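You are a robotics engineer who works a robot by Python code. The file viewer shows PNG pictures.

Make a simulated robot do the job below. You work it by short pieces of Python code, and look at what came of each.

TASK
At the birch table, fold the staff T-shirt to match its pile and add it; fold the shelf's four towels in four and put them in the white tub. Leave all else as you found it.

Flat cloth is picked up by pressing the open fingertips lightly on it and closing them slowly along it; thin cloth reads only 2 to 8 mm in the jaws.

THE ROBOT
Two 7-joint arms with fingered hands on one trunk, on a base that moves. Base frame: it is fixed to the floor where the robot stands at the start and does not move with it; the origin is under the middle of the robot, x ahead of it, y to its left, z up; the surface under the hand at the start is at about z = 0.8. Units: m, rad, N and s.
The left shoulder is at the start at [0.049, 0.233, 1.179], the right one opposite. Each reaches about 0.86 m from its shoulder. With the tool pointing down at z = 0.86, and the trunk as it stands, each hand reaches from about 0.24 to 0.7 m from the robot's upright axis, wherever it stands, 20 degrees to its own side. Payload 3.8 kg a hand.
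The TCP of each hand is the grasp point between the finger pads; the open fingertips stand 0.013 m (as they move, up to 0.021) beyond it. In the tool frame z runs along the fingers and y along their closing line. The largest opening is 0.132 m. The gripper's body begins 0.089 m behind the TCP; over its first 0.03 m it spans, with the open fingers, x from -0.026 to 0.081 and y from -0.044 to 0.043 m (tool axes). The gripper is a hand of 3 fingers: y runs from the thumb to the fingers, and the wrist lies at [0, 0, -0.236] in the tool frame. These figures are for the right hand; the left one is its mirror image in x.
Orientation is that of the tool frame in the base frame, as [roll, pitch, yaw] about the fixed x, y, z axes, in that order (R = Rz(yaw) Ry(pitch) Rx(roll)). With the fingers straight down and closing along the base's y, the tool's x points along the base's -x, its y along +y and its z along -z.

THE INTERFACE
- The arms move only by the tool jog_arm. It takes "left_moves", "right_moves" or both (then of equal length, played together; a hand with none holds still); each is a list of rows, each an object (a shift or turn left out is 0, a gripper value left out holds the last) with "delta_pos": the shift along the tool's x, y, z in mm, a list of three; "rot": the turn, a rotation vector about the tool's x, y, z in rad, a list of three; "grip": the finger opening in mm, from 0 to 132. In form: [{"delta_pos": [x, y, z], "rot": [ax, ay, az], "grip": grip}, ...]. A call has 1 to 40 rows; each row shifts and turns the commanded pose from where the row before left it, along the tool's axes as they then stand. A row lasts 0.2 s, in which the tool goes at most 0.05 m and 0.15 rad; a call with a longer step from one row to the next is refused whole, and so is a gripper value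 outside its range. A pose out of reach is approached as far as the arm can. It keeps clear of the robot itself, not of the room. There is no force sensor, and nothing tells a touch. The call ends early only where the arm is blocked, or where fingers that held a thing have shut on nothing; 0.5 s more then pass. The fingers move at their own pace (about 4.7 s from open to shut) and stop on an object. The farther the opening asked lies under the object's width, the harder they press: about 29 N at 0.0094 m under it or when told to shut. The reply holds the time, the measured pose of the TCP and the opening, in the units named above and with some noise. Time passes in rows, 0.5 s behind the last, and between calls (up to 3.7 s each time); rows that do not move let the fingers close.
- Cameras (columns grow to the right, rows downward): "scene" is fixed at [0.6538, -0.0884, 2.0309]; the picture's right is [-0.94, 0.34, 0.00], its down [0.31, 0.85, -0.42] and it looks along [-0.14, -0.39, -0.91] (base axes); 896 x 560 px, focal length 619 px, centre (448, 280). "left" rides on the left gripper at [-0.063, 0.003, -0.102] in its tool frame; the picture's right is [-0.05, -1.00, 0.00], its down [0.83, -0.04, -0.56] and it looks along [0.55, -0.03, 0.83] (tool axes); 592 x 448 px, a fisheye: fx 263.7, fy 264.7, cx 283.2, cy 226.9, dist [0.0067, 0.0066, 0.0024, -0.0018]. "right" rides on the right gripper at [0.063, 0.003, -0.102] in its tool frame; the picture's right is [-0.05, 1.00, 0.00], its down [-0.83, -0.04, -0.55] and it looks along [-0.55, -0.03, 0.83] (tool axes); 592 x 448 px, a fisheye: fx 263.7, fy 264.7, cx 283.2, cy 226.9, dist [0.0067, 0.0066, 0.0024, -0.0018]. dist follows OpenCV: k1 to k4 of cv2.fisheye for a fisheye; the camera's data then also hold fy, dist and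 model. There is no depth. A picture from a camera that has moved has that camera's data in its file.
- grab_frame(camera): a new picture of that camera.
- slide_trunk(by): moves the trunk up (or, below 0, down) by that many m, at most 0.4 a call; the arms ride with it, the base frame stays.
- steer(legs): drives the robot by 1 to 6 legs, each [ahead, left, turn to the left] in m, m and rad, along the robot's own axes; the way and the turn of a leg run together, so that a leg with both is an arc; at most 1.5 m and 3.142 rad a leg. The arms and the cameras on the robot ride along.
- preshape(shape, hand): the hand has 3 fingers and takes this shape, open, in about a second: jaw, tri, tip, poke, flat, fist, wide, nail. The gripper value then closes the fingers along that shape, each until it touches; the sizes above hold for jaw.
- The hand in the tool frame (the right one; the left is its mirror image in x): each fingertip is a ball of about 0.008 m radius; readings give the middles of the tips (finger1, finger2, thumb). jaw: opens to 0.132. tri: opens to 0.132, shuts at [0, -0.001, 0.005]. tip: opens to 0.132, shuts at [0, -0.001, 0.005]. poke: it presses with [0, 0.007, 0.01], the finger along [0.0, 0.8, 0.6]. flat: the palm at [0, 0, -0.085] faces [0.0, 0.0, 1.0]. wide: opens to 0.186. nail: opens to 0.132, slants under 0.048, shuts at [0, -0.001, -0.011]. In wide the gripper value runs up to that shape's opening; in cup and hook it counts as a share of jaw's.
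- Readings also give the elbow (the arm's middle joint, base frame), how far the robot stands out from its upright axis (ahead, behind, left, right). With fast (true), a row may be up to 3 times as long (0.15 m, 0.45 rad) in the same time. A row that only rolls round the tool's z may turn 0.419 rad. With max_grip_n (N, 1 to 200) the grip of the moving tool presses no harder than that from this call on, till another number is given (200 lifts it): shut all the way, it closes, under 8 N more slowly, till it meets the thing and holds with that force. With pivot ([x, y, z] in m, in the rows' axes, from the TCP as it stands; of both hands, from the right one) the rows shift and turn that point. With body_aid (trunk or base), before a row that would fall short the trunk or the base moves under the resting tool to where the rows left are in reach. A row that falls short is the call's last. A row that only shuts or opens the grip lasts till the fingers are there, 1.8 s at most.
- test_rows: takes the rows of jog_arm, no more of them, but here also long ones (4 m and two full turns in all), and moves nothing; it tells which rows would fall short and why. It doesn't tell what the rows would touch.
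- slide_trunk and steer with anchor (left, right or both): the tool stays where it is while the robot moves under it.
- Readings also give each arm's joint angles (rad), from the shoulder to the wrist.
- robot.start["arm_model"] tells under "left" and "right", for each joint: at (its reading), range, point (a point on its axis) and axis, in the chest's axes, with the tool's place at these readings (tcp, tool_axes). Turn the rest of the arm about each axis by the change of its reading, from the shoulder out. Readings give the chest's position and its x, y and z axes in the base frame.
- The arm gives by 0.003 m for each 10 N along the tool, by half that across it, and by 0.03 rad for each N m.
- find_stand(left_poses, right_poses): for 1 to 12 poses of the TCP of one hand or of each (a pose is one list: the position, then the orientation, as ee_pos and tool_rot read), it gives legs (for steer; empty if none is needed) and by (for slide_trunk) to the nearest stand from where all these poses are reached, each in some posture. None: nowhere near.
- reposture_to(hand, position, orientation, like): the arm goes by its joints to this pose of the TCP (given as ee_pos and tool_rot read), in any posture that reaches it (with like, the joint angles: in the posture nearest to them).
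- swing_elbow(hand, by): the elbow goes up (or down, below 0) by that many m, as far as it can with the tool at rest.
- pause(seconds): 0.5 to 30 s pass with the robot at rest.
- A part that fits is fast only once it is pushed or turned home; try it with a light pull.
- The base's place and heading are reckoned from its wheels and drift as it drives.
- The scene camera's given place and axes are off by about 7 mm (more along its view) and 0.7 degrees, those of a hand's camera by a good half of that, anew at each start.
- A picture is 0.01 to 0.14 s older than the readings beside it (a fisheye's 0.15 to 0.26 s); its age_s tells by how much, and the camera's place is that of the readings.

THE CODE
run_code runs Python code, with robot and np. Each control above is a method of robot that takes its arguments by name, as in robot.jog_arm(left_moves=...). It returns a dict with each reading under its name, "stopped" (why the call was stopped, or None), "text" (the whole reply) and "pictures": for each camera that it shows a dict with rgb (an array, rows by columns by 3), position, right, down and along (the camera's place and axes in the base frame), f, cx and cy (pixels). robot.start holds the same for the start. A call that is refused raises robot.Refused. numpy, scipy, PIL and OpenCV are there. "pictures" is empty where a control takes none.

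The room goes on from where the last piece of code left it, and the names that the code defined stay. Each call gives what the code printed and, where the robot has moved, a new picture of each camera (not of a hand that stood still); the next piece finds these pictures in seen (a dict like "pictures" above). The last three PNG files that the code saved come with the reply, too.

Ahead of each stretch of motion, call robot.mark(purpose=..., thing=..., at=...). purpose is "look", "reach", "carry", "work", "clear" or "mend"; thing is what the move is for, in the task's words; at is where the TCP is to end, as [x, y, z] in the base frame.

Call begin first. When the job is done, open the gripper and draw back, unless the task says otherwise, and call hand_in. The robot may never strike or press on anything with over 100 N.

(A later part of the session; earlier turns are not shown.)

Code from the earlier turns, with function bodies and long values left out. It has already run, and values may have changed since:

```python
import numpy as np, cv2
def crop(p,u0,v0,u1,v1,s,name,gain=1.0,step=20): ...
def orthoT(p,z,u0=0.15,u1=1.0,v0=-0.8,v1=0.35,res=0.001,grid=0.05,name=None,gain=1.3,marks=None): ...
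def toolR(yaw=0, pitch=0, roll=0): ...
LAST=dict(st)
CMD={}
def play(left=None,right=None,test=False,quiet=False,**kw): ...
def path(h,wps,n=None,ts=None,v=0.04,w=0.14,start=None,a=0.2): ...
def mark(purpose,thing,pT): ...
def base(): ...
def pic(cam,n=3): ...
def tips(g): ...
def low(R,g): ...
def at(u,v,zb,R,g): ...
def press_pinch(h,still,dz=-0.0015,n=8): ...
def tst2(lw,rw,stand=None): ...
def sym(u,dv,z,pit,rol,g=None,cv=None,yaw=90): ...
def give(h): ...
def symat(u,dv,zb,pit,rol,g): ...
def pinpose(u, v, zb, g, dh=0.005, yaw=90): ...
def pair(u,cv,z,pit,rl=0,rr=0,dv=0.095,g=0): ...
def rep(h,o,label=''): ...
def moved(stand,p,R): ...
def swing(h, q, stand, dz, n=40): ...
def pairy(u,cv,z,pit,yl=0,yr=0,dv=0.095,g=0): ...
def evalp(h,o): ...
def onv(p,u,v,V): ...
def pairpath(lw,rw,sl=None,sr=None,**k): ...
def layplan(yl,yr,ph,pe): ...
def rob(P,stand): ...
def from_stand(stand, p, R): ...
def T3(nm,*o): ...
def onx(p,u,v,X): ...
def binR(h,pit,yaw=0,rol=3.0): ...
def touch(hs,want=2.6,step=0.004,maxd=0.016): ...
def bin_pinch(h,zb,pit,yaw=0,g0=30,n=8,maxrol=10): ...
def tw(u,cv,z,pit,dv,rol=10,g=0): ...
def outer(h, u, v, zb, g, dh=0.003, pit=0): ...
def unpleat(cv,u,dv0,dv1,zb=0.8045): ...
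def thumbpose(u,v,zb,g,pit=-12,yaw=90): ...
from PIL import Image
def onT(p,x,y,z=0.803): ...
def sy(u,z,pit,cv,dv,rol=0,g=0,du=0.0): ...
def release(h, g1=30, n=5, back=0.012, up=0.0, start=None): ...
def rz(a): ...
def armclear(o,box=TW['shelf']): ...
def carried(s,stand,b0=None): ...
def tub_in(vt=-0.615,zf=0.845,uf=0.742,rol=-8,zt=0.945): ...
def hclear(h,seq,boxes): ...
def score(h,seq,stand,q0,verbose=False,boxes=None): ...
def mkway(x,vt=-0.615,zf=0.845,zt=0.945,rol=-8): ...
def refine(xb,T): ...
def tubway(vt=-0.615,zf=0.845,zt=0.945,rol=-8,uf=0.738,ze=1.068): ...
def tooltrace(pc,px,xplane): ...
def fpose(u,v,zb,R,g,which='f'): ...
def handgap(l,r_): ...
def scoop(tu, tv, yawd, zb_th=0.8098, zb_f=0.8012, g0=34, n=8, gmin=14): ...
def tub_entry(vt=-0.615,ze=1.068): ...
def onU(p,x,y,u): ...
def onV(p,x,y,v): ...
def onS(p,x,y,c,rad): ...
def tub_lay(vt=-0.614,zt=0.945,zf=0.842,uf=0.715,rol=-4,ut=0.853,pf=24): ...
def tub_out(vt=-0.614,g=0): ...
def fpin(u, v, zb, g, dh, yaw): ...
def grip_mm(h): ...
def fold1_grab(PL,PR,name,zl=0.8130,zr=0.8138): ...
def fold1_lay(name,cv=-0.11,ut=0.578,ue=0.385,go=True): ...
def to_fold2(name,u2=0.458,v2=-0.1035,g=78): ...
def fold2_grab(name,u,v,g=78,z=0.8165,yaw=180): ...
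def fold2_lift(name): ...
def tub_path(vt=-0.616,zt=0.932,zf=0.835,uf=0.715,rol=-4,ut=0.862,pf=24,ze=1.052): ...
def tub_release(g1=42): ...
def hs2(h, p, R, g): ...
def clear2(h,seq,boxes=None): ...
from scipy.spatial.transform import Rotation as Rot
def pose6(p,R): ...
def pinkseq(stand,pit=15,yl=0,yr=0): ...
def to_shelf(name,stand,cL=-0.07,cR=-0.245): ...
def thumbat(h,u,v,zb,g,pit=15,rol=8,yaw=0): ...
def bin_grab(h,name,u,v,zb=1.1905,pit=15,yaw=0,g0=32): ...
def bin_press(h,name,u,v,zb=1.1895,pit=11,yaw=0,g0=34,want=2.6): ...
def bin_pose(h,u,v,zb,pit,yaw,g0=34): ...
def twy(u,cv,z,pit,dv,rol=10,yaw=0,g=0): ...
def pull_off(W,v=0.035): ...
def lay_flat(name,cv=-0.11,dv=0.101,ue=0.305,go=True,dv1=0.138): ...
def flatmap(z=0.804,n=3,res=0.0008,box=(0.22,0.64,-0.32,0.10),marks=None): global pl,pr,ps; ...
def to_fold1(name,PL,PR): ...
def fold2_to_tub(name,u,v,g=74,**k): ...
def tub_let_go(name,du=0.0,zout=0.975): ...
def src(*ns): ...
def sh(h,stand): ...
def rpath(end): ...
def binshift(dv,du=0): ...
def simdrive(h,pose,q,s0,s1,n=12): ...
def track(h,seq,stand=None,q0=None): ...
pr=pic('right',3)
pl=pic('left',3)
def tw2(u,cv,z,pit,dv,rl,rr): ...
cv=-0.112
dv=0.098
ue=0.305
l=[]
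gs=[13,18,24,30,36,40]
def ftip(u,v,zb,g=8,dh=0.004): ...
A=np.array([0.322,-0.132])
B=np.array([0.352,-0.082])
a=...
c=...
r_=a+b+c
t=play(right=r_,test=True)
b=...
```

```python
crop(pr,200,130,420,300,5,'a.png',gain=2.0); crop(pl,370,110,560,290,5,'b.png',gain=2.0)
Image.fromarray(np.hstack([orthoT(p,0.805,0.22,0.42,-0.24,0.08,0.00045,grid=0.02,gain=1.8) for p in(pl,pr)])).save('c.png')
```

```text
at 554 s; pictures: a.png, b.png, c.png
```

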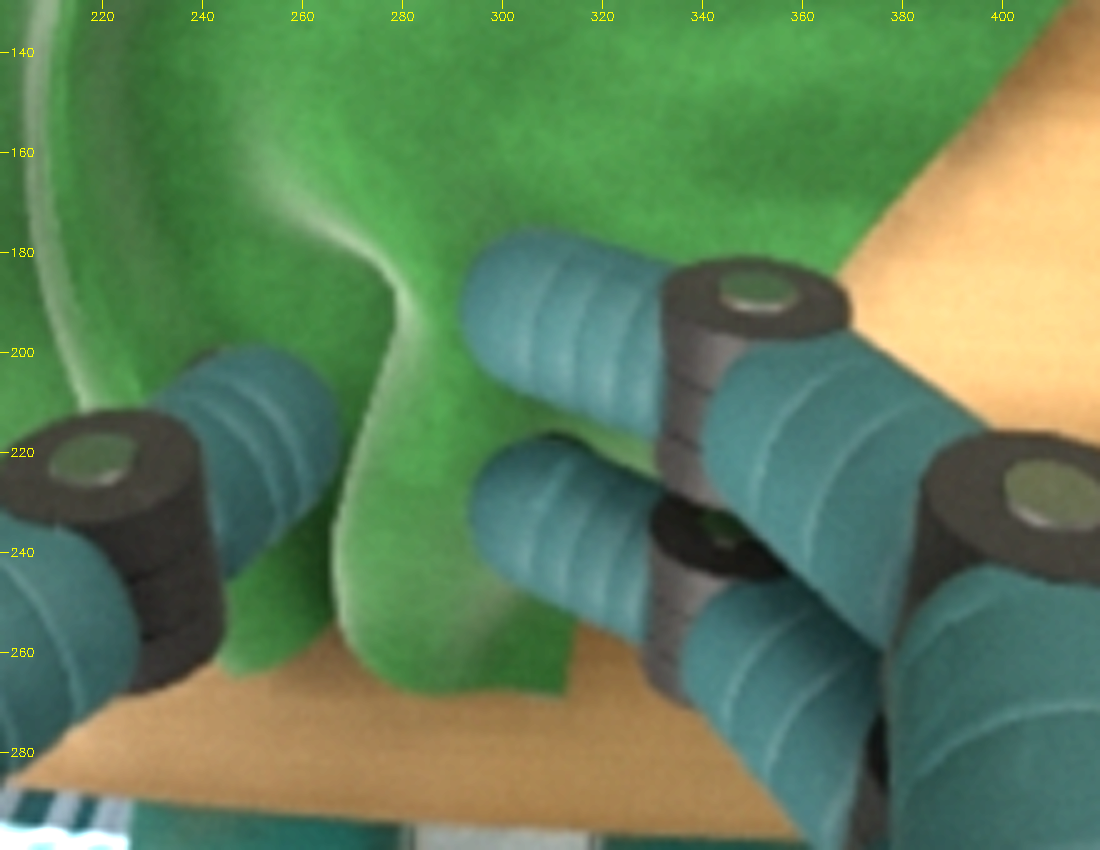

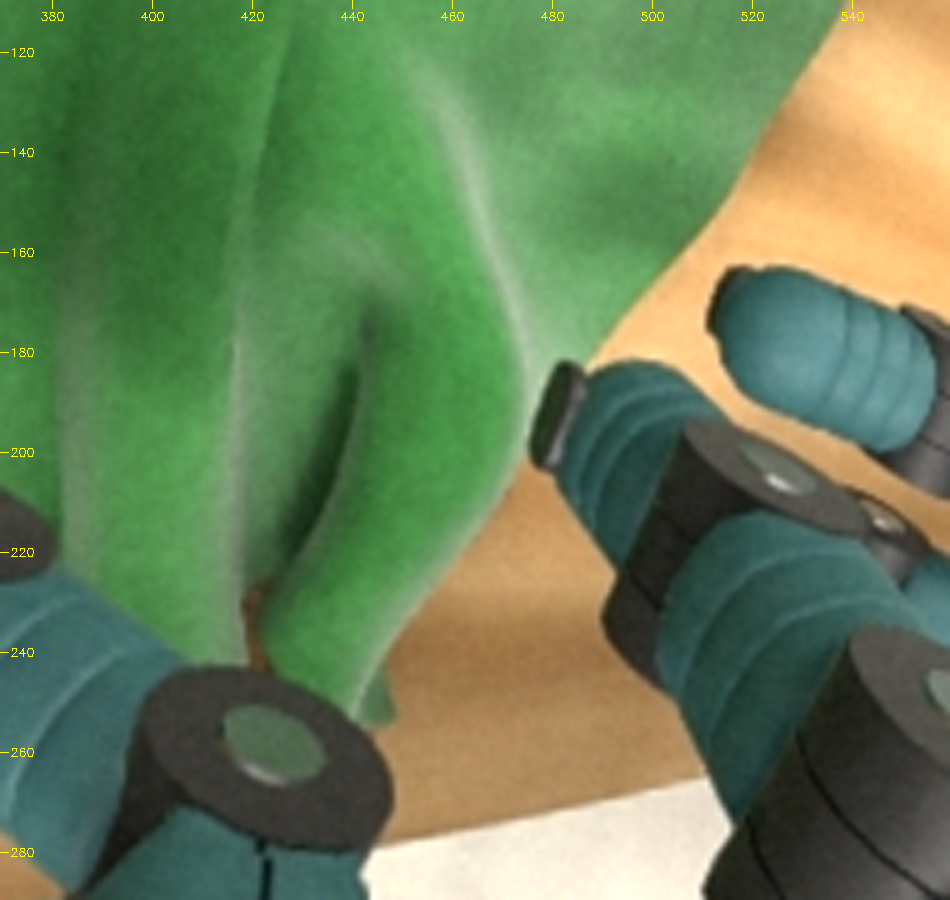

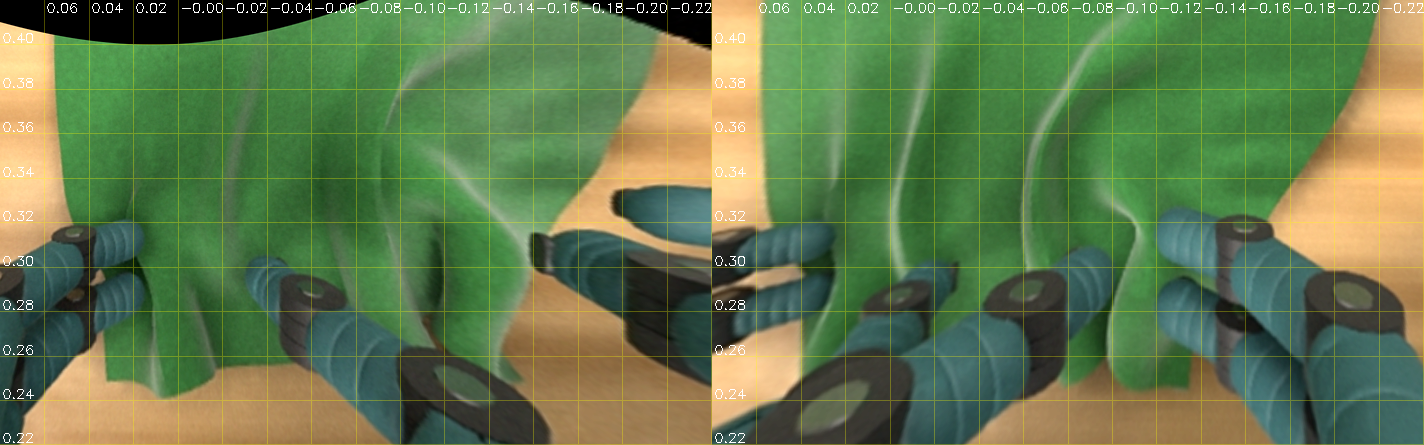

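```python
def ftip2(u,v,zb,yaw,g=12,dh=0.008): return fpin(u,v,zb,g,dh,180+yaw)
A=np.array([0.305,-0.144]); B=np.array([0.296,-0.218])
a=path('right',[(lambda q:(q[0]+[0.003,-0.004,0.024],q[1],12))(ftip2(*A,0.8005,-18)),ftip2(*A,0.8005,-18)],v=0.018)
b=[ftip2(*(A+(B-A)*(i+1)/11),0.8005,-18*(1-(i+1)/11)) for i in range(11)]
pL,RL,gL=CMD['left']; tp=tips(40); rear=int(np.argmin([(RL@t)[0] for t in tp[:2]])); F=pL+RL@tp[rear]; print(F)
l=[]
for i in range(11):
    f=min(1,(i+1)/4); s=max(0,(i-3)/7); R=Rot.from_euler('y',-13*f,degrees=True).as_matrix()@Rot.from_euler('x',-3*f,degrees=True).as_matrix()@RL
    l.append((F+[-0.003*s,0.024*s,-0.0003]-R@tp[rear],R,40))
print('thumb z',(l[-1][0]+l[-1][1]@tp[2])[2]-0.008,'gap',handgap([CMD['left']]*len(a)+l,a+b))
t=play(left=[CMD['left']]*len(a)+l,right=a+b,test=True)
if 'every row' in t['text']:
    mark('mend','green towel',b[-1][0]); play(right=a,quiet=True); print('give',give('right'))
    r=play(left=l,right=b); flatmap()
```

```text
[0.293  0.023  0.8105]
thumb z 0.8164992186141621 gap 0.042
test 18 rows, step 1 : left hand would fall short: row 14, 17 (row 14: joint 4, 6 at its end (1 is at the shoulder); short by 0.005 m and 0.0 rad; the last pose is in reach with the trunk moved by -0.3 m; with body_aid the robot looks for a place from which the rows are in reach)
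left fingertips at the last pose, as now bent (base frame): [[0.317, -0.006, 0.816], [0.294, -0.002, 0.81], [0.294, -0.059, 0.825]]
right fingertips at the last pose, as now bent (base frame): [[0.268, -0.266, 0.808], [0.244, -0.261, 0.807], [0.261, -0.236, 0.817]]
at 554 s; pictures: scene
```

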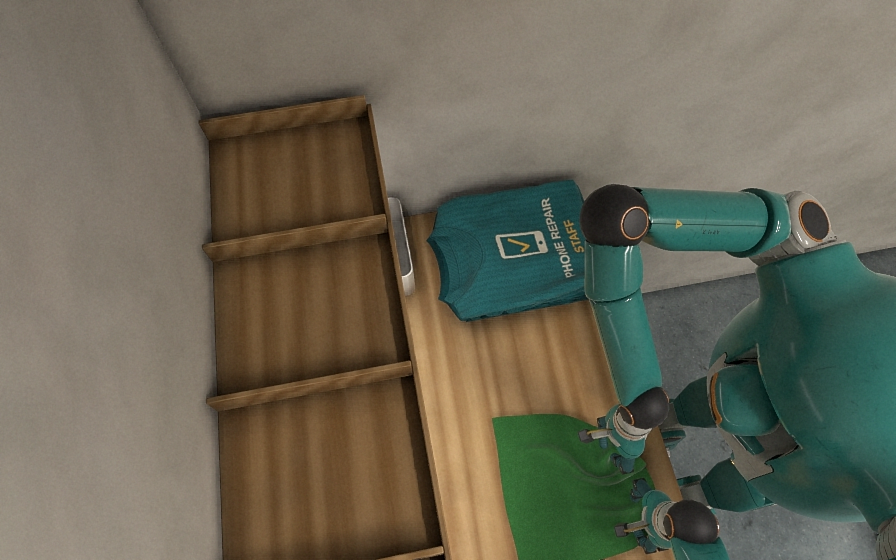

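```python
def lf(F,yaw,zb,g=30,dh=0.009):
    q=fpin(0,0,zb,g,dh,yaw); t=tips(g); d=q[0]+q[1]@t[rear]; return (q[0]+np.r_[F[0]-d[0],F[1]-d[1],0],q[1],g)
F0=np.array([0.293,0.0245])
la=path('left',[lf(F0,8,0.816,38),lf(F0,24,0.816,32),lf(F0,30,0.8012)],n=len(a))
l=[lf(F0+np.array([-0.004,0.024])*max(0,(i-4)/6),30-14*max(0,(i-4)/6),0.8012) for i in range(11)]
print(len(la),len(a),'gap',handgap(la+l,a+b),[ (la[-1][0]+la[-1][1]@t).round(3) for t in tips(30)])
a=path('right',[(a[-1][0]+[0.003,-0.004,0.024],a[-1][1],12),a[-1]],v=0.018,n=len(la))
t=play(left=la+l,right=a+b,test=True)
if 'every row' in t['text']:
    mark('mend','green towel',b[-1][0]); play(left=la,right=a,quiet=True); print('give',give('left'),give('right'))
    r=play(left=l,right=b); flatmap()
```

```text
7 7 gap 0.04 [array([0.293, 0.024, 0.809]), array([0.314, 0.037, 0.809]), array([ 0.326, -0.009,  0.818])]
test 18 rows, step 1 : every row is in reach
left fingertips at the last pose, as now bent (base frame): [[0.317, 0.008, 0.808], [0.293, 0.005, 0.808], [0.311, -0.049, 0.819]]
right fingertips at the last pose, as now bent (base frame): [[0.268, -0.266, 0.808], [0.244, -0.261, 0.807], [0.261, -0.236, 0.817]]
give 1.8251516097738119 2.3056805747631026
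t 558.4 stopped None base [ 0.008 -0.122] -0.2
left p [0.3071 0.0294 0.8195] dp(mm) [ 0.4 -1.2  1.5] dR [-0.4 -0.1  0.2] g 30.8 elb [0.286 0.343 1.176] q [1.569, 1.21, -1.723, 2.436, -2.023, 1.004, 0.386]
right p [ 0.2961 -0.2026  0.8194] dp(mm) [0.1 2.8 2.7] dR [ 0.5 -0.2 -0. ] g 11.4 elb [ 0.346 -0.451  1.276] q [2.107, 0.82, -2.278, 2.368, -2.161, 0.496, 0.597]
at 558 s; pictures: scene, right, left, o.png
```

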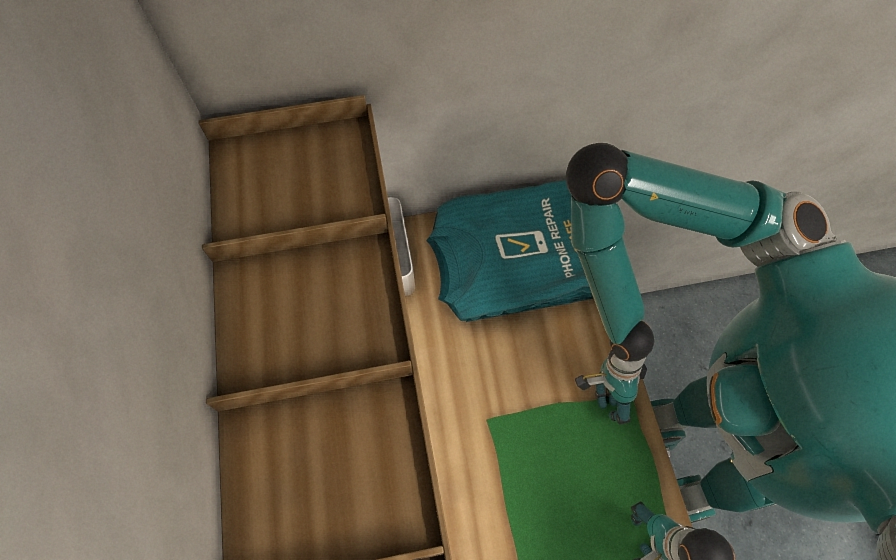

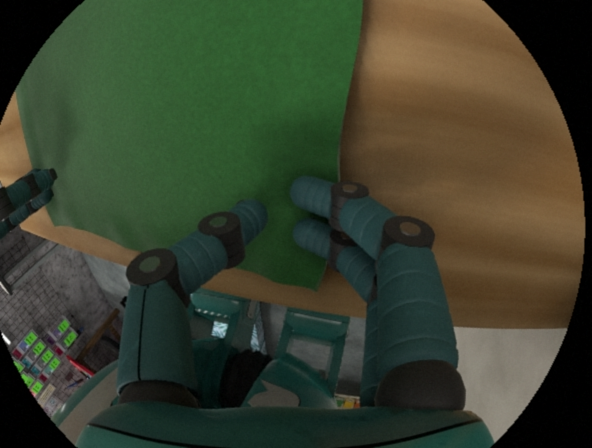

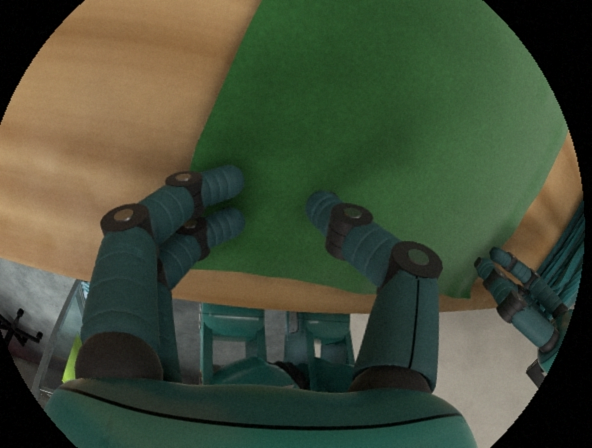

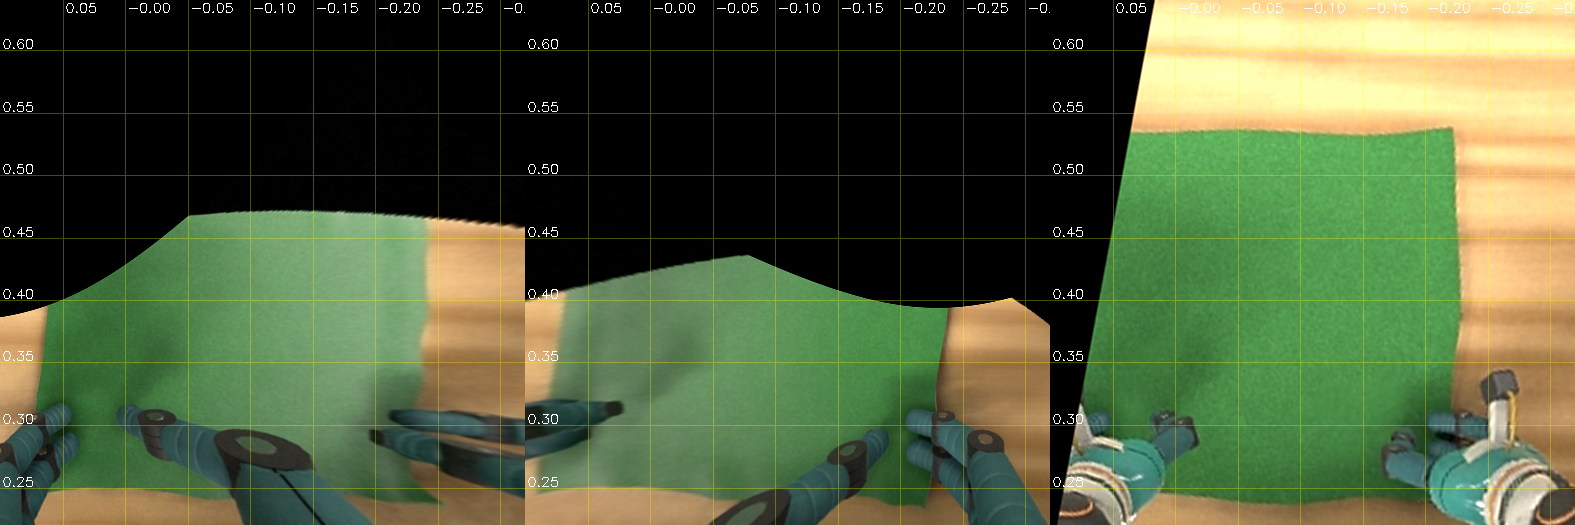

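```python
PL=[0.397,0.025]; PR=[0.393,-0.197]
r=to_fold1('green towel',PL,PR)
```

```text
test 16 rows, step 1 : every row is in reach
left fingertips at the last pose, as now bent (base frame): [[0.377, -0.025, 0.85], [0.372, -0.049, 0.85], [0.42, -0.045, 0.851]]
right fingertips at the last pose, as now bent (base frame): [[0.34, -0.269, 0.85], [0.344, -0.245, 0.85], [0.37, -0.262, 0.851]]
t 562.1 stopped None base [ 0.008 -0.122] -0.2
left p [0.3975 0.0251 0.8547] dp(mm) [ 0.5  0.1 -0.3] dR [-0.1  0.3  0.1] g 35.5 elb [0.324 0.295 1.196] q [1.714, 1.056, -1.621, 2.089, -1.637, 1.216, 1.389]
right p [ 0.3928 -0.1967  0.8558] dp(mm) [-0.2  0.3  0.8] dR [ 0.1  0.2 -0.1] g 37.1 elb [ 0.348 -0.407  1.3  ] q [2.199, 0.714, -2.138, 2.0, -1.358, 0.777, 1.51]
at 562 s; pictures: scene, right, left, o.png
```

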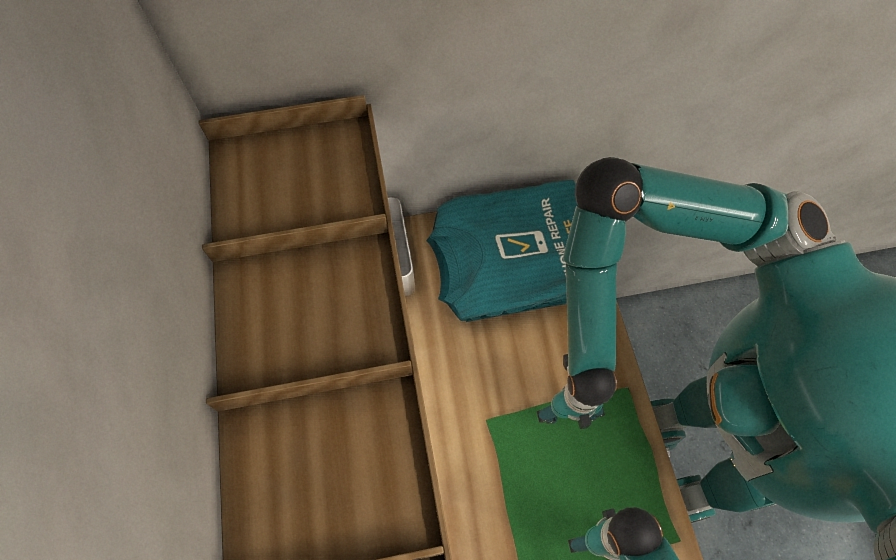

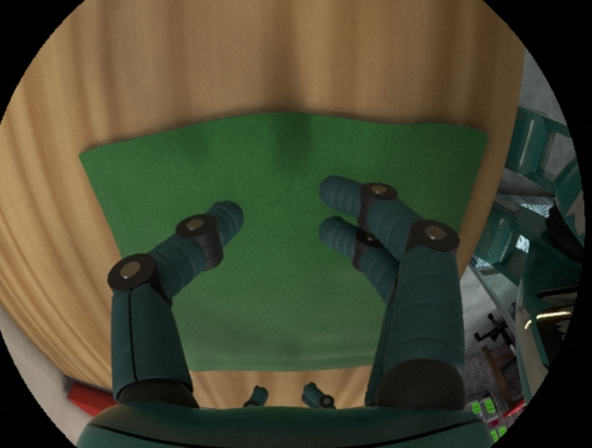

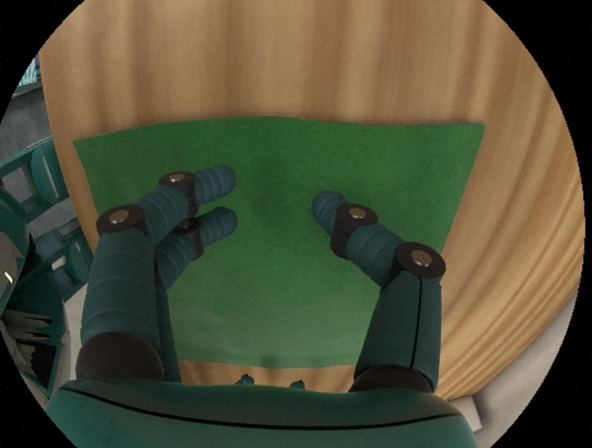

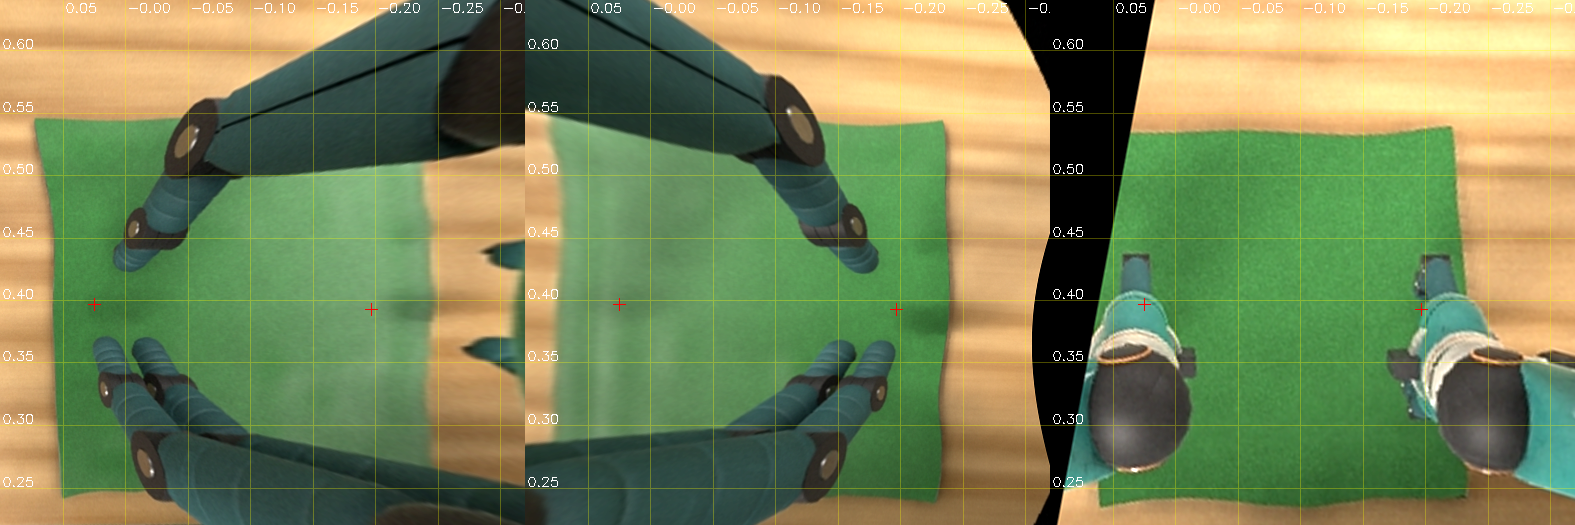

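```python
PL=[0.399,0.019]; PR=[0.3965,-0.198]
r=fold1_grab(PL,PR,'green towel',zl=0.8134,zr=0.8138); print(LAST['left_fingertips'],LAST['right_fingertips'])
```

```text
give 2.6000000000000467 2.5000000000000577
t 566.4 stopped None base [ 0.008 -0.122] -0.2
left p [0.3992 0.0186 0.8147] dp(mm) [ 0.2 -0.4  1.3] dR [-0.1  0.1 -0.2] g 10.5 elb [0.333 0.285 1.17 ] q [1.642, 0.991, -1.649, 2.037, -1.728, 1.175, 1.414]
right p [ 0.3958 -0.1973  0.8149] dp(mm) [-0.7  0.7  1.1] dR [0.2 0.2 0.1] g 8.9 elb [ 0.361 -0.398  1.271] q [2.115, 0.656, -2.169, 1.946, -1.442, 0.726, 1.539]
[[-0.0121, 0.0102, 0.0022], [0.0123, 0.0092, 0.0025], [0.0005, -0.0068, 0.0009]] [[0.0123, 0.0089, 0.0031], [-0.0118, 0.0093, 0.0028], [-0.0001, -0.007, 0.0011]]
at 566 s; pictures: scene, right, left
```

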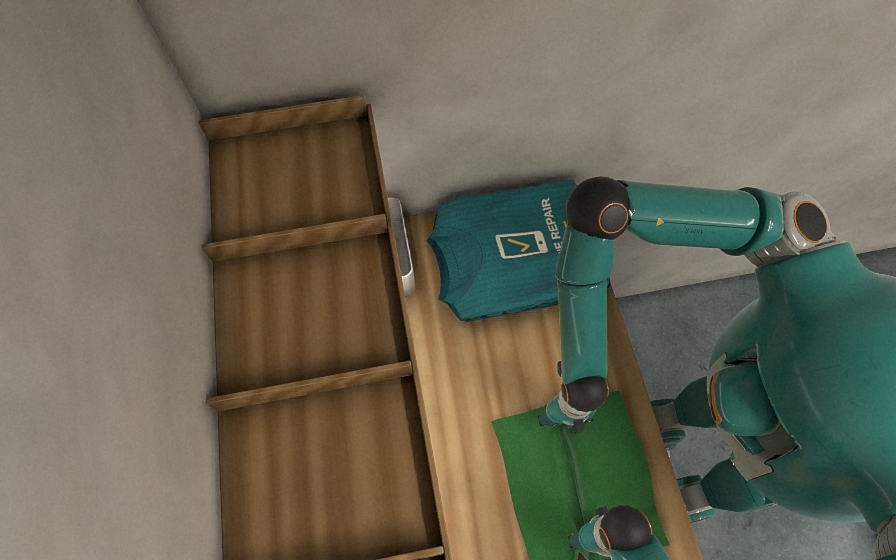

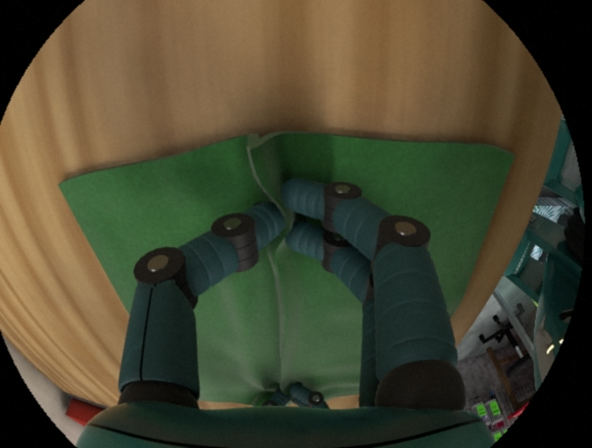

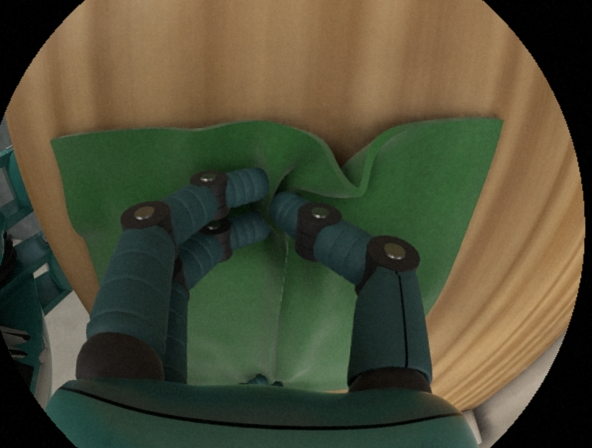

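```python
cv=-0.105; ut=0.578; ue=0.385
pL,pR=CMD['left'][0],CMD['right'][0]; dv=np.linalg.norm((pL-pR)[:2])/2+0.0008; m=(pL+pR)/2
W=[((pL+[0.002,0,0.055],CMD['left'][1],0),(pR+[0.002,0,0.055],CMD['right'][1],0)),sy(m[0]+0.03,0.935,5,(m[1]+cv)/2,dv),sy(ut-0.025,0.972,12,cv,dv)]
l,r_=pairpath([w[0] for w in W],[w[1] for w in W],v=0.026,a=0.15)
t=play(left=l,right=r_,test=True)
if 'every row' in t['text']:
    mark('work','green towel',r_[-1][0]); r=play(left=l,right=r_)
    pl=pic('left',3); pr=pic('right',3); crop(pl,140,90,440,330,3,'a.png',gain=2.0); crop(pr,140,90,440,330,3,'b.png',gain=2.0)
```

```text
test 13 rows, step 1 : every row is in reach
left fingertips at the last pose, as now bent (base frame): [[0.54, -0.074, 0.967], [0.537, -0.098, 0.967], [0.554, -0.089, 0.972]]
right fingertips at the last pose, as now bent (base frame): [[0.501, -0.314, 0.967], [0.504, -0.29, 0.967], [0.517, -0.304, 0.972]]
t 569.5 stopped None base [ 0.008 -0.122] -0.2
left p [0.5533 0.0032 0.9725] dp(mm) [ 0.3 -1.1  0.5] dR [-0.1  0.2 -0.1] g 8.5 elb [0.341 0.251 1.243] q [1.897, 0.949, -1.513, 1.651, -1.539, 1.323, 1.117]
right p [ 0.553  -0.2146  0.9724] dp(mm) [-0.  -0.3  0.4] dR [-0.1 -0.1 -0.3] g 8.3 elb [ 0.332 -0.424  1.328] q [2.269, 0.791, -2.044, 1.604, -1.211, 0.981, 1.091]
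at 573 s; pictures: scene, right, left, a.png, b.png
```

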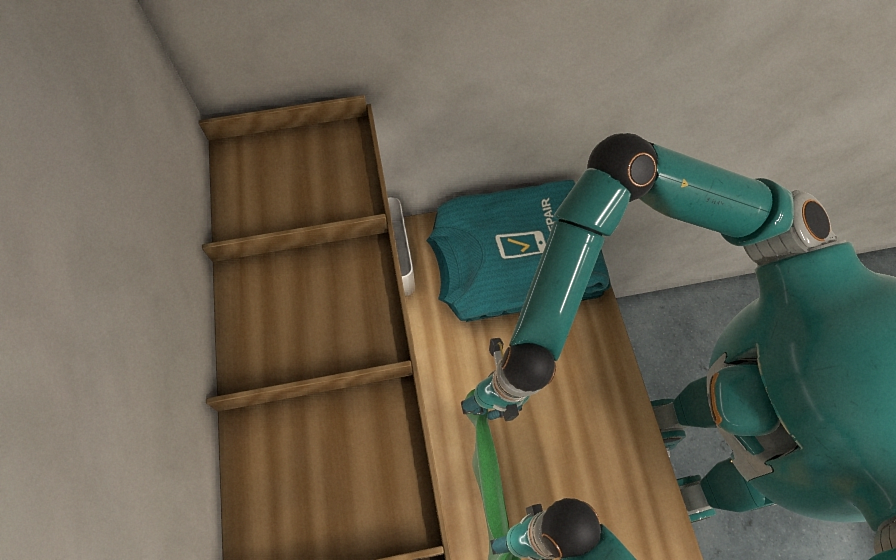

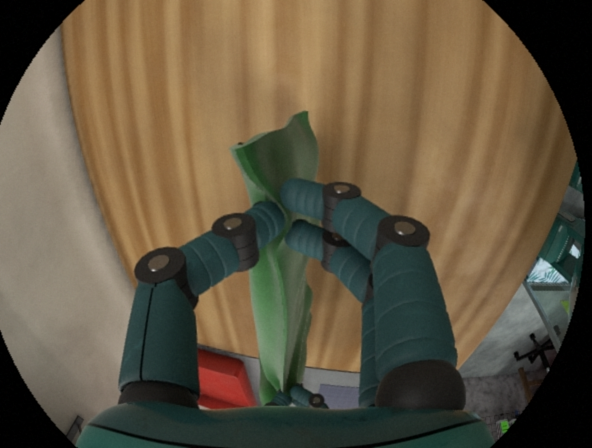

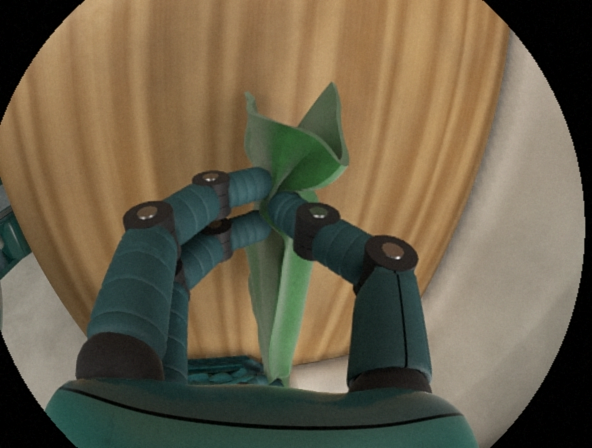

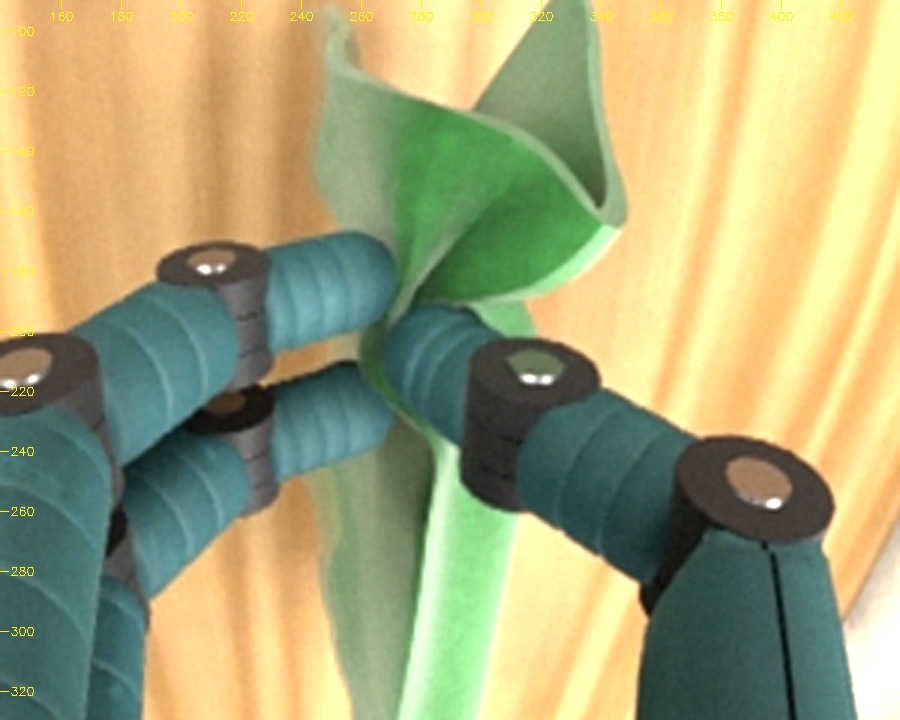

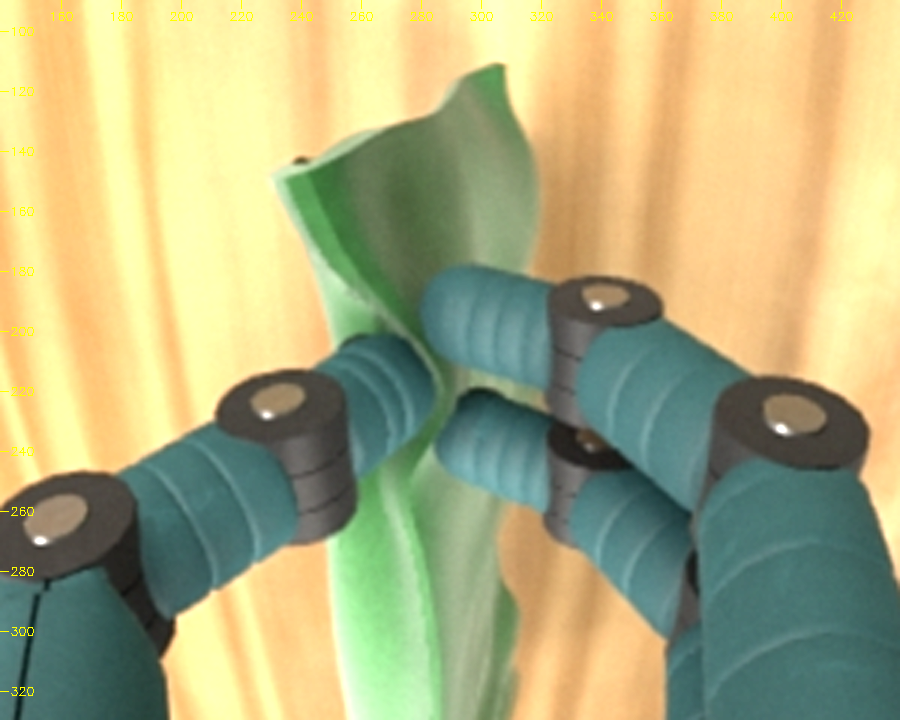

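```python
W=[sy(ut,0.958,15,cv,dv),sy(ut-0.03,0.922,20,cv,dv),sy(ut-0.10,0.865,27,cv,dv),sy(ue+0.035,0.832,31,cv,dv),sy(ue,0.8225,32,cv,dv)]
l,r_=pairpath([w[0] for w in W],[w[1] for w in W],v=0.026,a=0.15)
l+=release('left',start=l[-1],n=4); r_+=release('right',start=r_[-1],n=4)
t=play(left=l,right=r_,test=True)
if 'every row' in t['text']:
    mark('work','green towel',r_[-1][0]); r=play(left=l,right=r_); flatmap()
```

```text
test 18 rows, step 1 : every row is in reach
left fingertips at the last pose, as now bent (base frame): [[0.375, -0.046, 0.82], [0.371, -0.07, 0.822], [0.384, -0.06, 0.831]]
right fingertips at the last pose, as now bent (base frame): [[0.335, -0.285, 0.821], [0.338, -0.262, 0.82], [0.348, -0.276, 0.831]]
t 576.8 stopped None base [ 0.008 -0.122] -0.2
left p [0.3827 0.0045 0.8286] dp(mm) [0.4 0.2 0.3] dR [-0.2  0.1 -0.2] g 29.8 elb [0.338 0.271 1.14 ] q [1.576, 0.915, -1.77, 2.442, -2.574, 1.477, 2.068]
right p [ 0.3824 -0.2143  0.8286] dp(mm) [ 0.1 -0.   0.3] dR [-0.1  0.2  0. ] g 28.2 elb [ 0.368 -0.394  1.242] q [2.03, 0.618, -2.168, 2.374, -2.475, 1.227, 2.491]
at 577 s; pictures: scene, right, left, o.png
```

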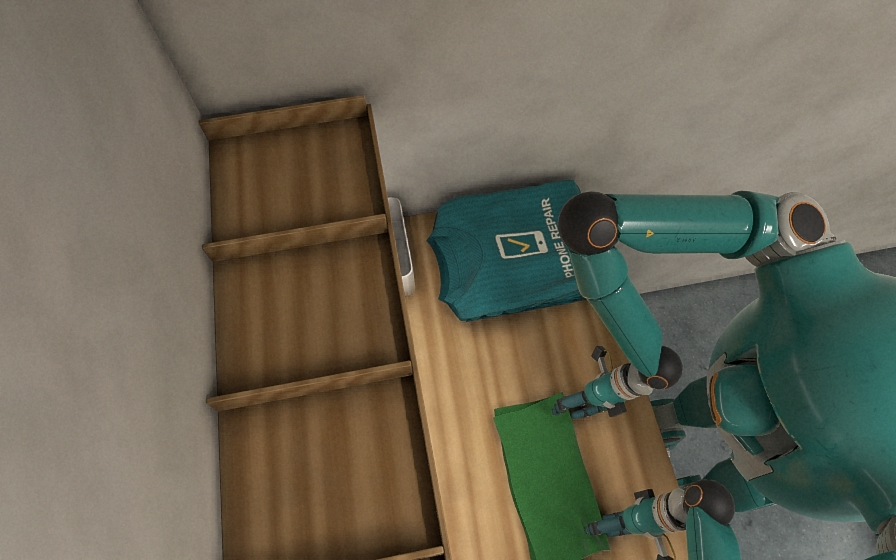

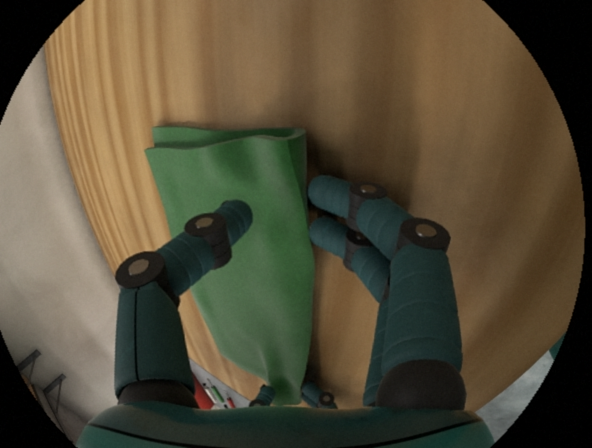

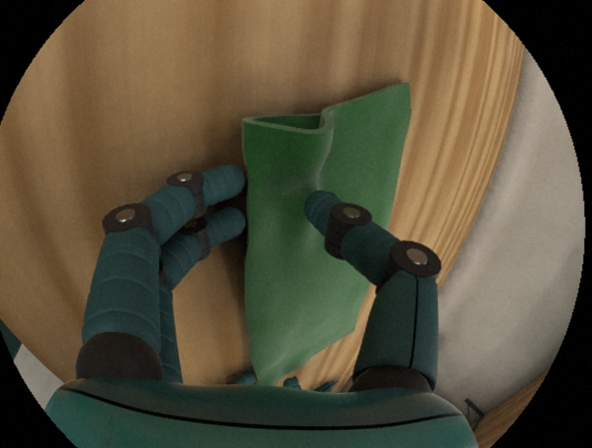

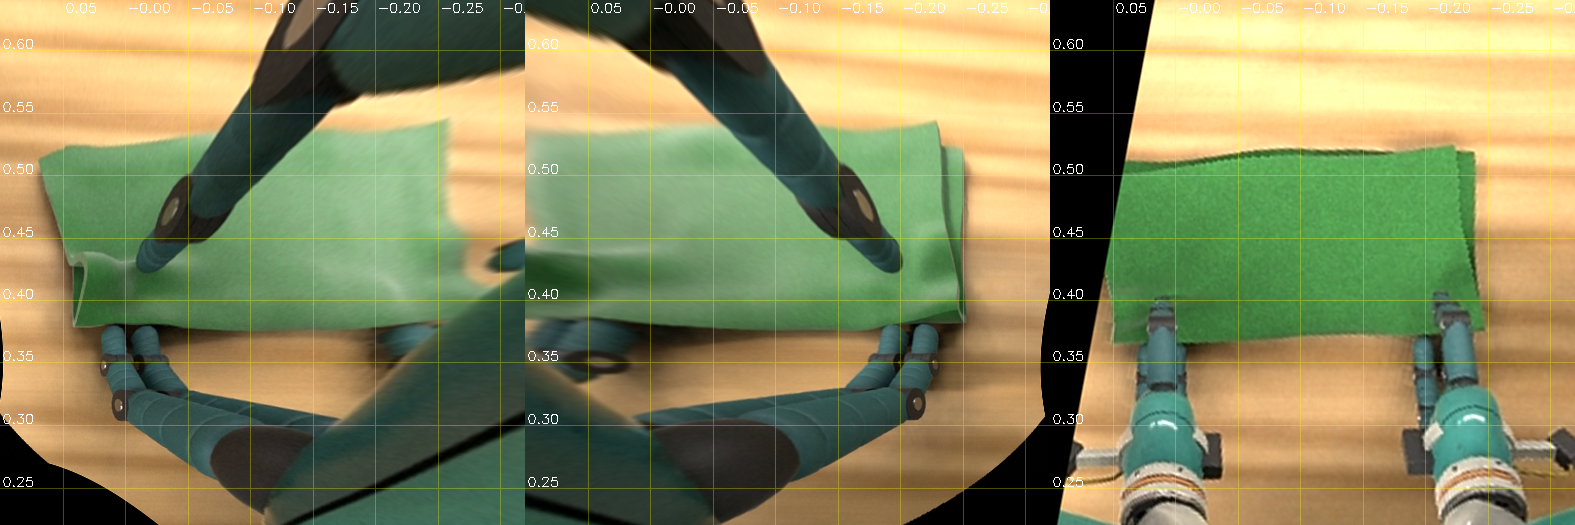

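```python
r=to_fold2('green towel',0.450,-0.092,g=74); flatmap()
w=tub_path(zt=0.98,zf=0.89,uf=0.722,ut=0.86,pf=36,rol=-3,ze=1.06)
p0=np.array([0.45,-0.092,0.8165]); st=(p0,toolR(180),0)
b=path('right',[(p0+[0.002,0,0.065],toolR(180),0),([p0[0]+0.012,p0[1]-0.01,0.945],toolR(172),0),([0.55,-0.18,1.0],rz(10)@toolR(90,18),0)]+w[:3],start=st,v=0.04,a=0.08)
c=path('right',w[3:],start=b[-1],v=0.026,a=0.15)
o=track('right',b+c); print(np.array([x[0][4:] for x in o]).round(2).T)
```

```text
test 10 rows, step 1 : every row is in reach
left fingertips at the last pose, as now bent (base frame): [[0.371, 0.02, 0.923], [0.367, -0.003, 0.925], [0.416, 0.001, 0.928]]
right fingertips at the last pose, as now bent (base frame): [[0.332, -0.224, 0.88], [0.313, -0.208, 0.878], [0.352, -0.18, 0.881]]
t 580.8 stopped None base [ 0.09  -0.087] -4.8
left p [0.4852 0.0759 0.9297] dp(mm) [0. 0. 0.] dR [0. 0. 0.] g 30.0 elb [0.382 0.372 1.239] q [1.78, 1.36, -1.532, 2.262, -1.511, 1.213, 1.278]
right p [ 0.4485 -0.1319  0.8841] dp(mm) [0. 0. 0.] dR [0. 0. 0.] g 73.8 elb [ 0.407 -0.346  1.326] q [2.309, 0.581, -2.073, 2.032, -1.321, 0.784, 0.62]
t 582.4 stopped None base [ 0.09  -0.087] -4.8
left p [0.4845 0.0757 0.9307] dp(mm) [-0.7 -0.2  1. ] dR [-0.  -0.1  0. ] g 30.0 elb [0.383 0.372 1.24 ] q [1.78, 1.36, -1.531, 2.262, -1.51, 1.213, 1.278]
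right p [ 0.4497 -0.0921  0.8513] dp(mm) [-0.3 -0.1  1.3] dR [ 0.  -0.1 -0.1] g 73.8 elb [ 0.428 -0.321  1.278] q [2.173, 0.468, -1.984, 1.89, -1.354, 0.852, 0.033]
[[-1.39 -1.35 -1.28 -1.2  -1.15 -1.15 -1.15 -1.16 -1.16 -1.18 -1.19 -1.21
  -1.22 -1.24 -1.26 -1.27 -1.29 -1.3  -1.38 -1.49 -1.6  -1.7  -1.79 -1.86
  -1.92 -1.96 -1.99 -2.01 -2.04 -2.09 -2.19 -2.31 -2.37 -2.4  -2.37 -2.33
  -2.29 -2.27 -2.26 -2.27 -2.29 -2.43 -2.57 -2.72 -2.84 -2.84 -2.84 -2.84
  -2.84 -2.84 -2.84]
 [ 0.82  0.85  0.9   0.96  1.    0.98  0.96  0.94  0.91  0.89  0.87  0.84
   0.82  0.8   0.78  0.77  0.76  0.75  0.7   0.65  0.6   0.55  0.5   0.44
   0.38  0.34  0.3   0.25  0.19  0.13  0.1   0.09  0.07  0.07  0.04 -0.01
  -0.09 -0.16 -0.21 -0.29 -0.36 -0.39 -0.38 -0.38 -0.39 -0.39 -0.39 -0.35
  -0.27 -0.21 -0.19]
 [ 0.05  0.03 -0.01 -0.    0.02  0.1   0.18  0.27  0.36  0.45  0.54  0.63
   0.73  0.82  0.92  1.01  1.09  1.17  1.22  1.24  1.24  1.21  1.16  1.1
   1.06  1.04  1.01  0.99  0.97  1.    1.07  1.15  1.2   1.21  1.21  1.23
   1.29  1.36  1.42  1.57  1.71  1.88  1.98  2.1   2.19  2.16  2.13  2.1
   2.05  2.02  2.  ]]
at 582 s; pictures: scene, right, left, o.png
```

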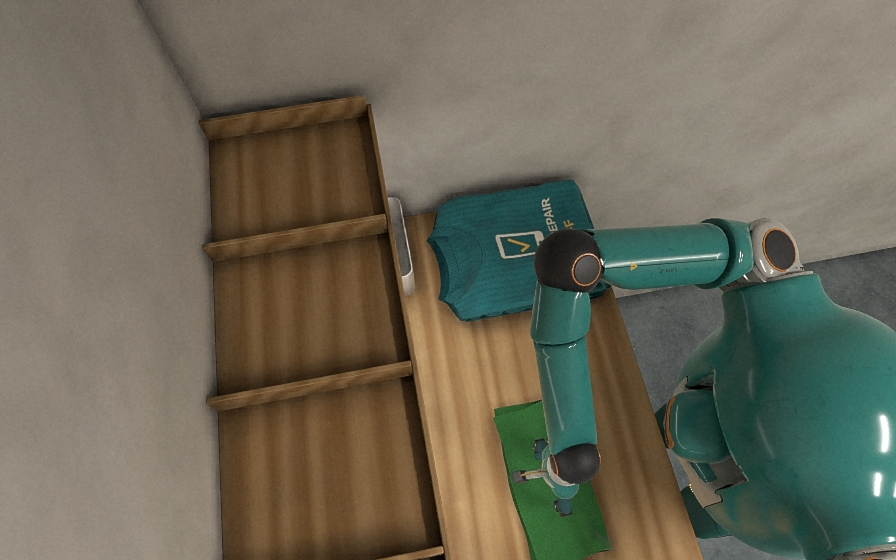

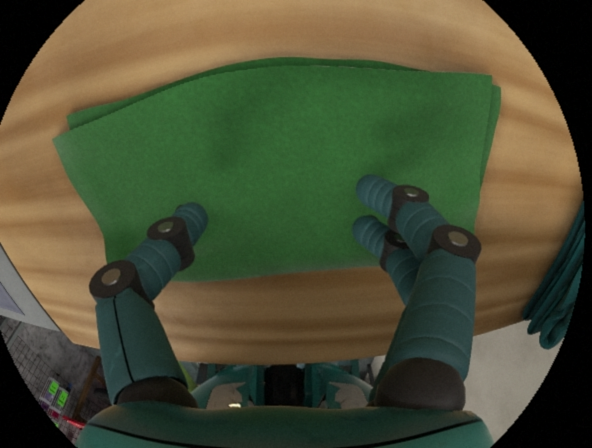

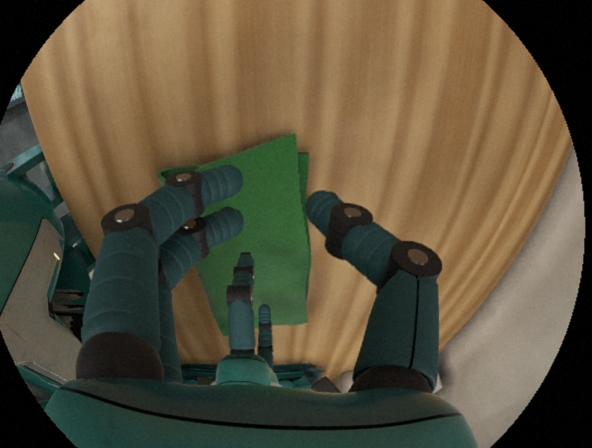

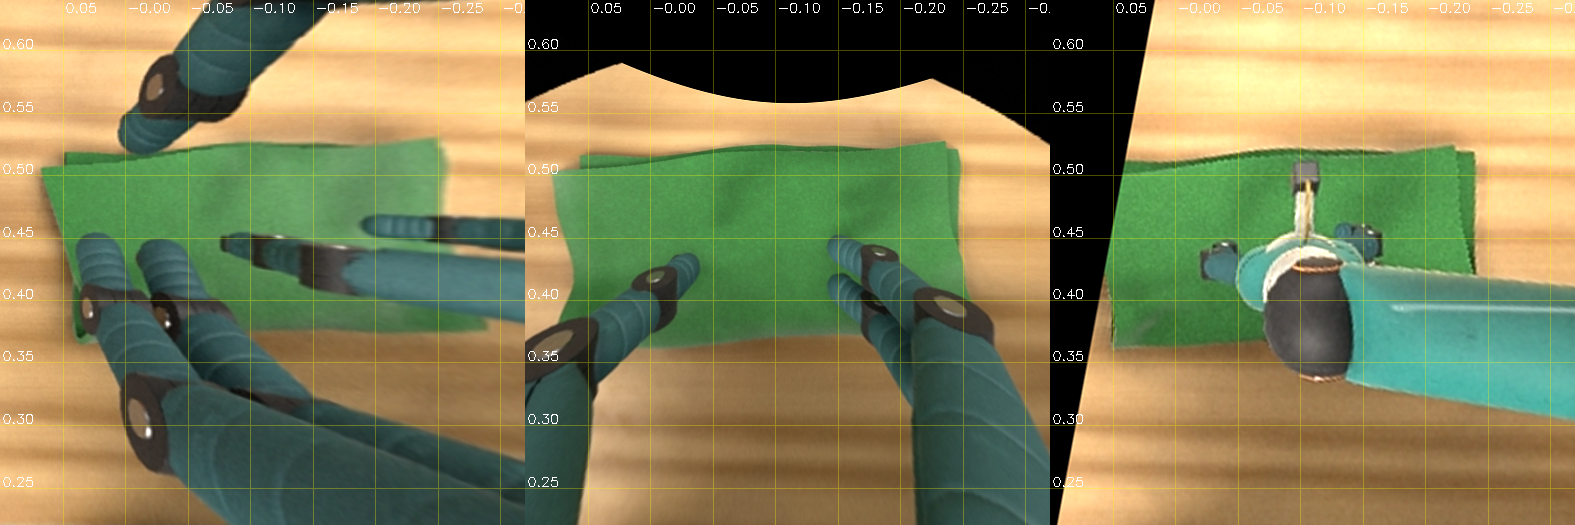

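```python
K=dict(vt=-0.619,zt=0.982,zf=0.892,uf=0.722,ut=0.858,pf=36,rol=-3,ze=1.058)
w=tub_path(**K); p0=np.array([0.444,-0.085,0.8165]); st=(p0,toolR(182.5),0)
b=path('right',[(p0+[0.002,0,0.065],toolR(182.5),0),([p0[0]+0.012,p0[1]-0.01,0.945],toolR(172),0),([0.55,-0.18,1.0],rz(10)@toolR(90,18),0)]+w[:3],start=st,v=0.04,a=0.08)
c=path('right',w[3:],start=b[-1],v=0.026,a=0.15); clear2('right',b+c)
print('cam v',min((hs2('right',*x[:2],10)[0][4][1]) for x in b+c)-0.024)
qR=np.array(LAST['right_joint angles'])
for sw in(0,-0.04,-0.07,-0.1,-0.13):
    q0=swing('right',qR,None,sw) if sw else qR
    s,o=score('right',b+c,None,q0,True); rep('right',o,str(sw))
```

```text
right 51 {'shelf': (0.011, 36, 1), 'tubL': (0.063, 50, 11), 'tubR': (0.055, 50, 4), 'tubF': (0.016, 50, 12), 'tubB': (0.067, 41, 5)}
cam v -0.7060000000000001
mg 0.02 err 0.0357 elb -0.607 arm 0.008 hand 0.011 dq 0.21 score -3.57
   0 right maxerr 0.0357 elb vmin -0.607 zmin 1.19 end elb [ 0.34 -0.55  1.24] wr vmin -0.632 margins [0.39 0.82 0.02 0.45 0.02 1.01 0.81]
mg 0.02 err 0.0357 elb -0.616 arm 0.008 hand 0.011 dq 0.2 score -3.57
   -0.04 right maxerr 0.0357 elb vmin -0.616 zmin 1.19 end elb [ 0.34 -0.55  1.24] wr vmin -0.632 margins [0.7  0.88 0.02 0.43 0.02 0.84 0.81]
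mg 0.02 err 0.0357 elb -0.622 arm 0.008 hand 0.011 dq 0.38 score -3.57
   -0.07 right maxerr 0.0357 elb vmin -0.622 zmin 1.19 end elb [ 0.34 -0.55  1.24] wr vmin -0.632 margins [0.85 0.89 0.02 0.43 0.02 0.73 0.81]
mg 0.43 err 0.0003 elb -0.626 arm 0.008 hand 0.011 dq 0.29 score 0.24
   -0.1 right maxerr 0.0003 elb vmin -0.626 zmin 1.13 end elb [ 0.3  -0.59  1.18] wr vmin -0.619 margins [0.99 0.89 0.95 0.43 0.95 0.62 1.76]
mg 0.43 err 0.0003 elb -0.63 arm 0.008 hand 0.011 dq 0.21 score 0.24
   -0.13 right maxerr 0.0003 elb vmin -0.63 zmin 1.13 end elb [ 0.3  -0.6   1.17] wr vmin -0.619 margins [1.12 0.9  1.07 0.43 0.94 0.5  1.77]
at 582 s; pictures: none, as the robot has not moved
```

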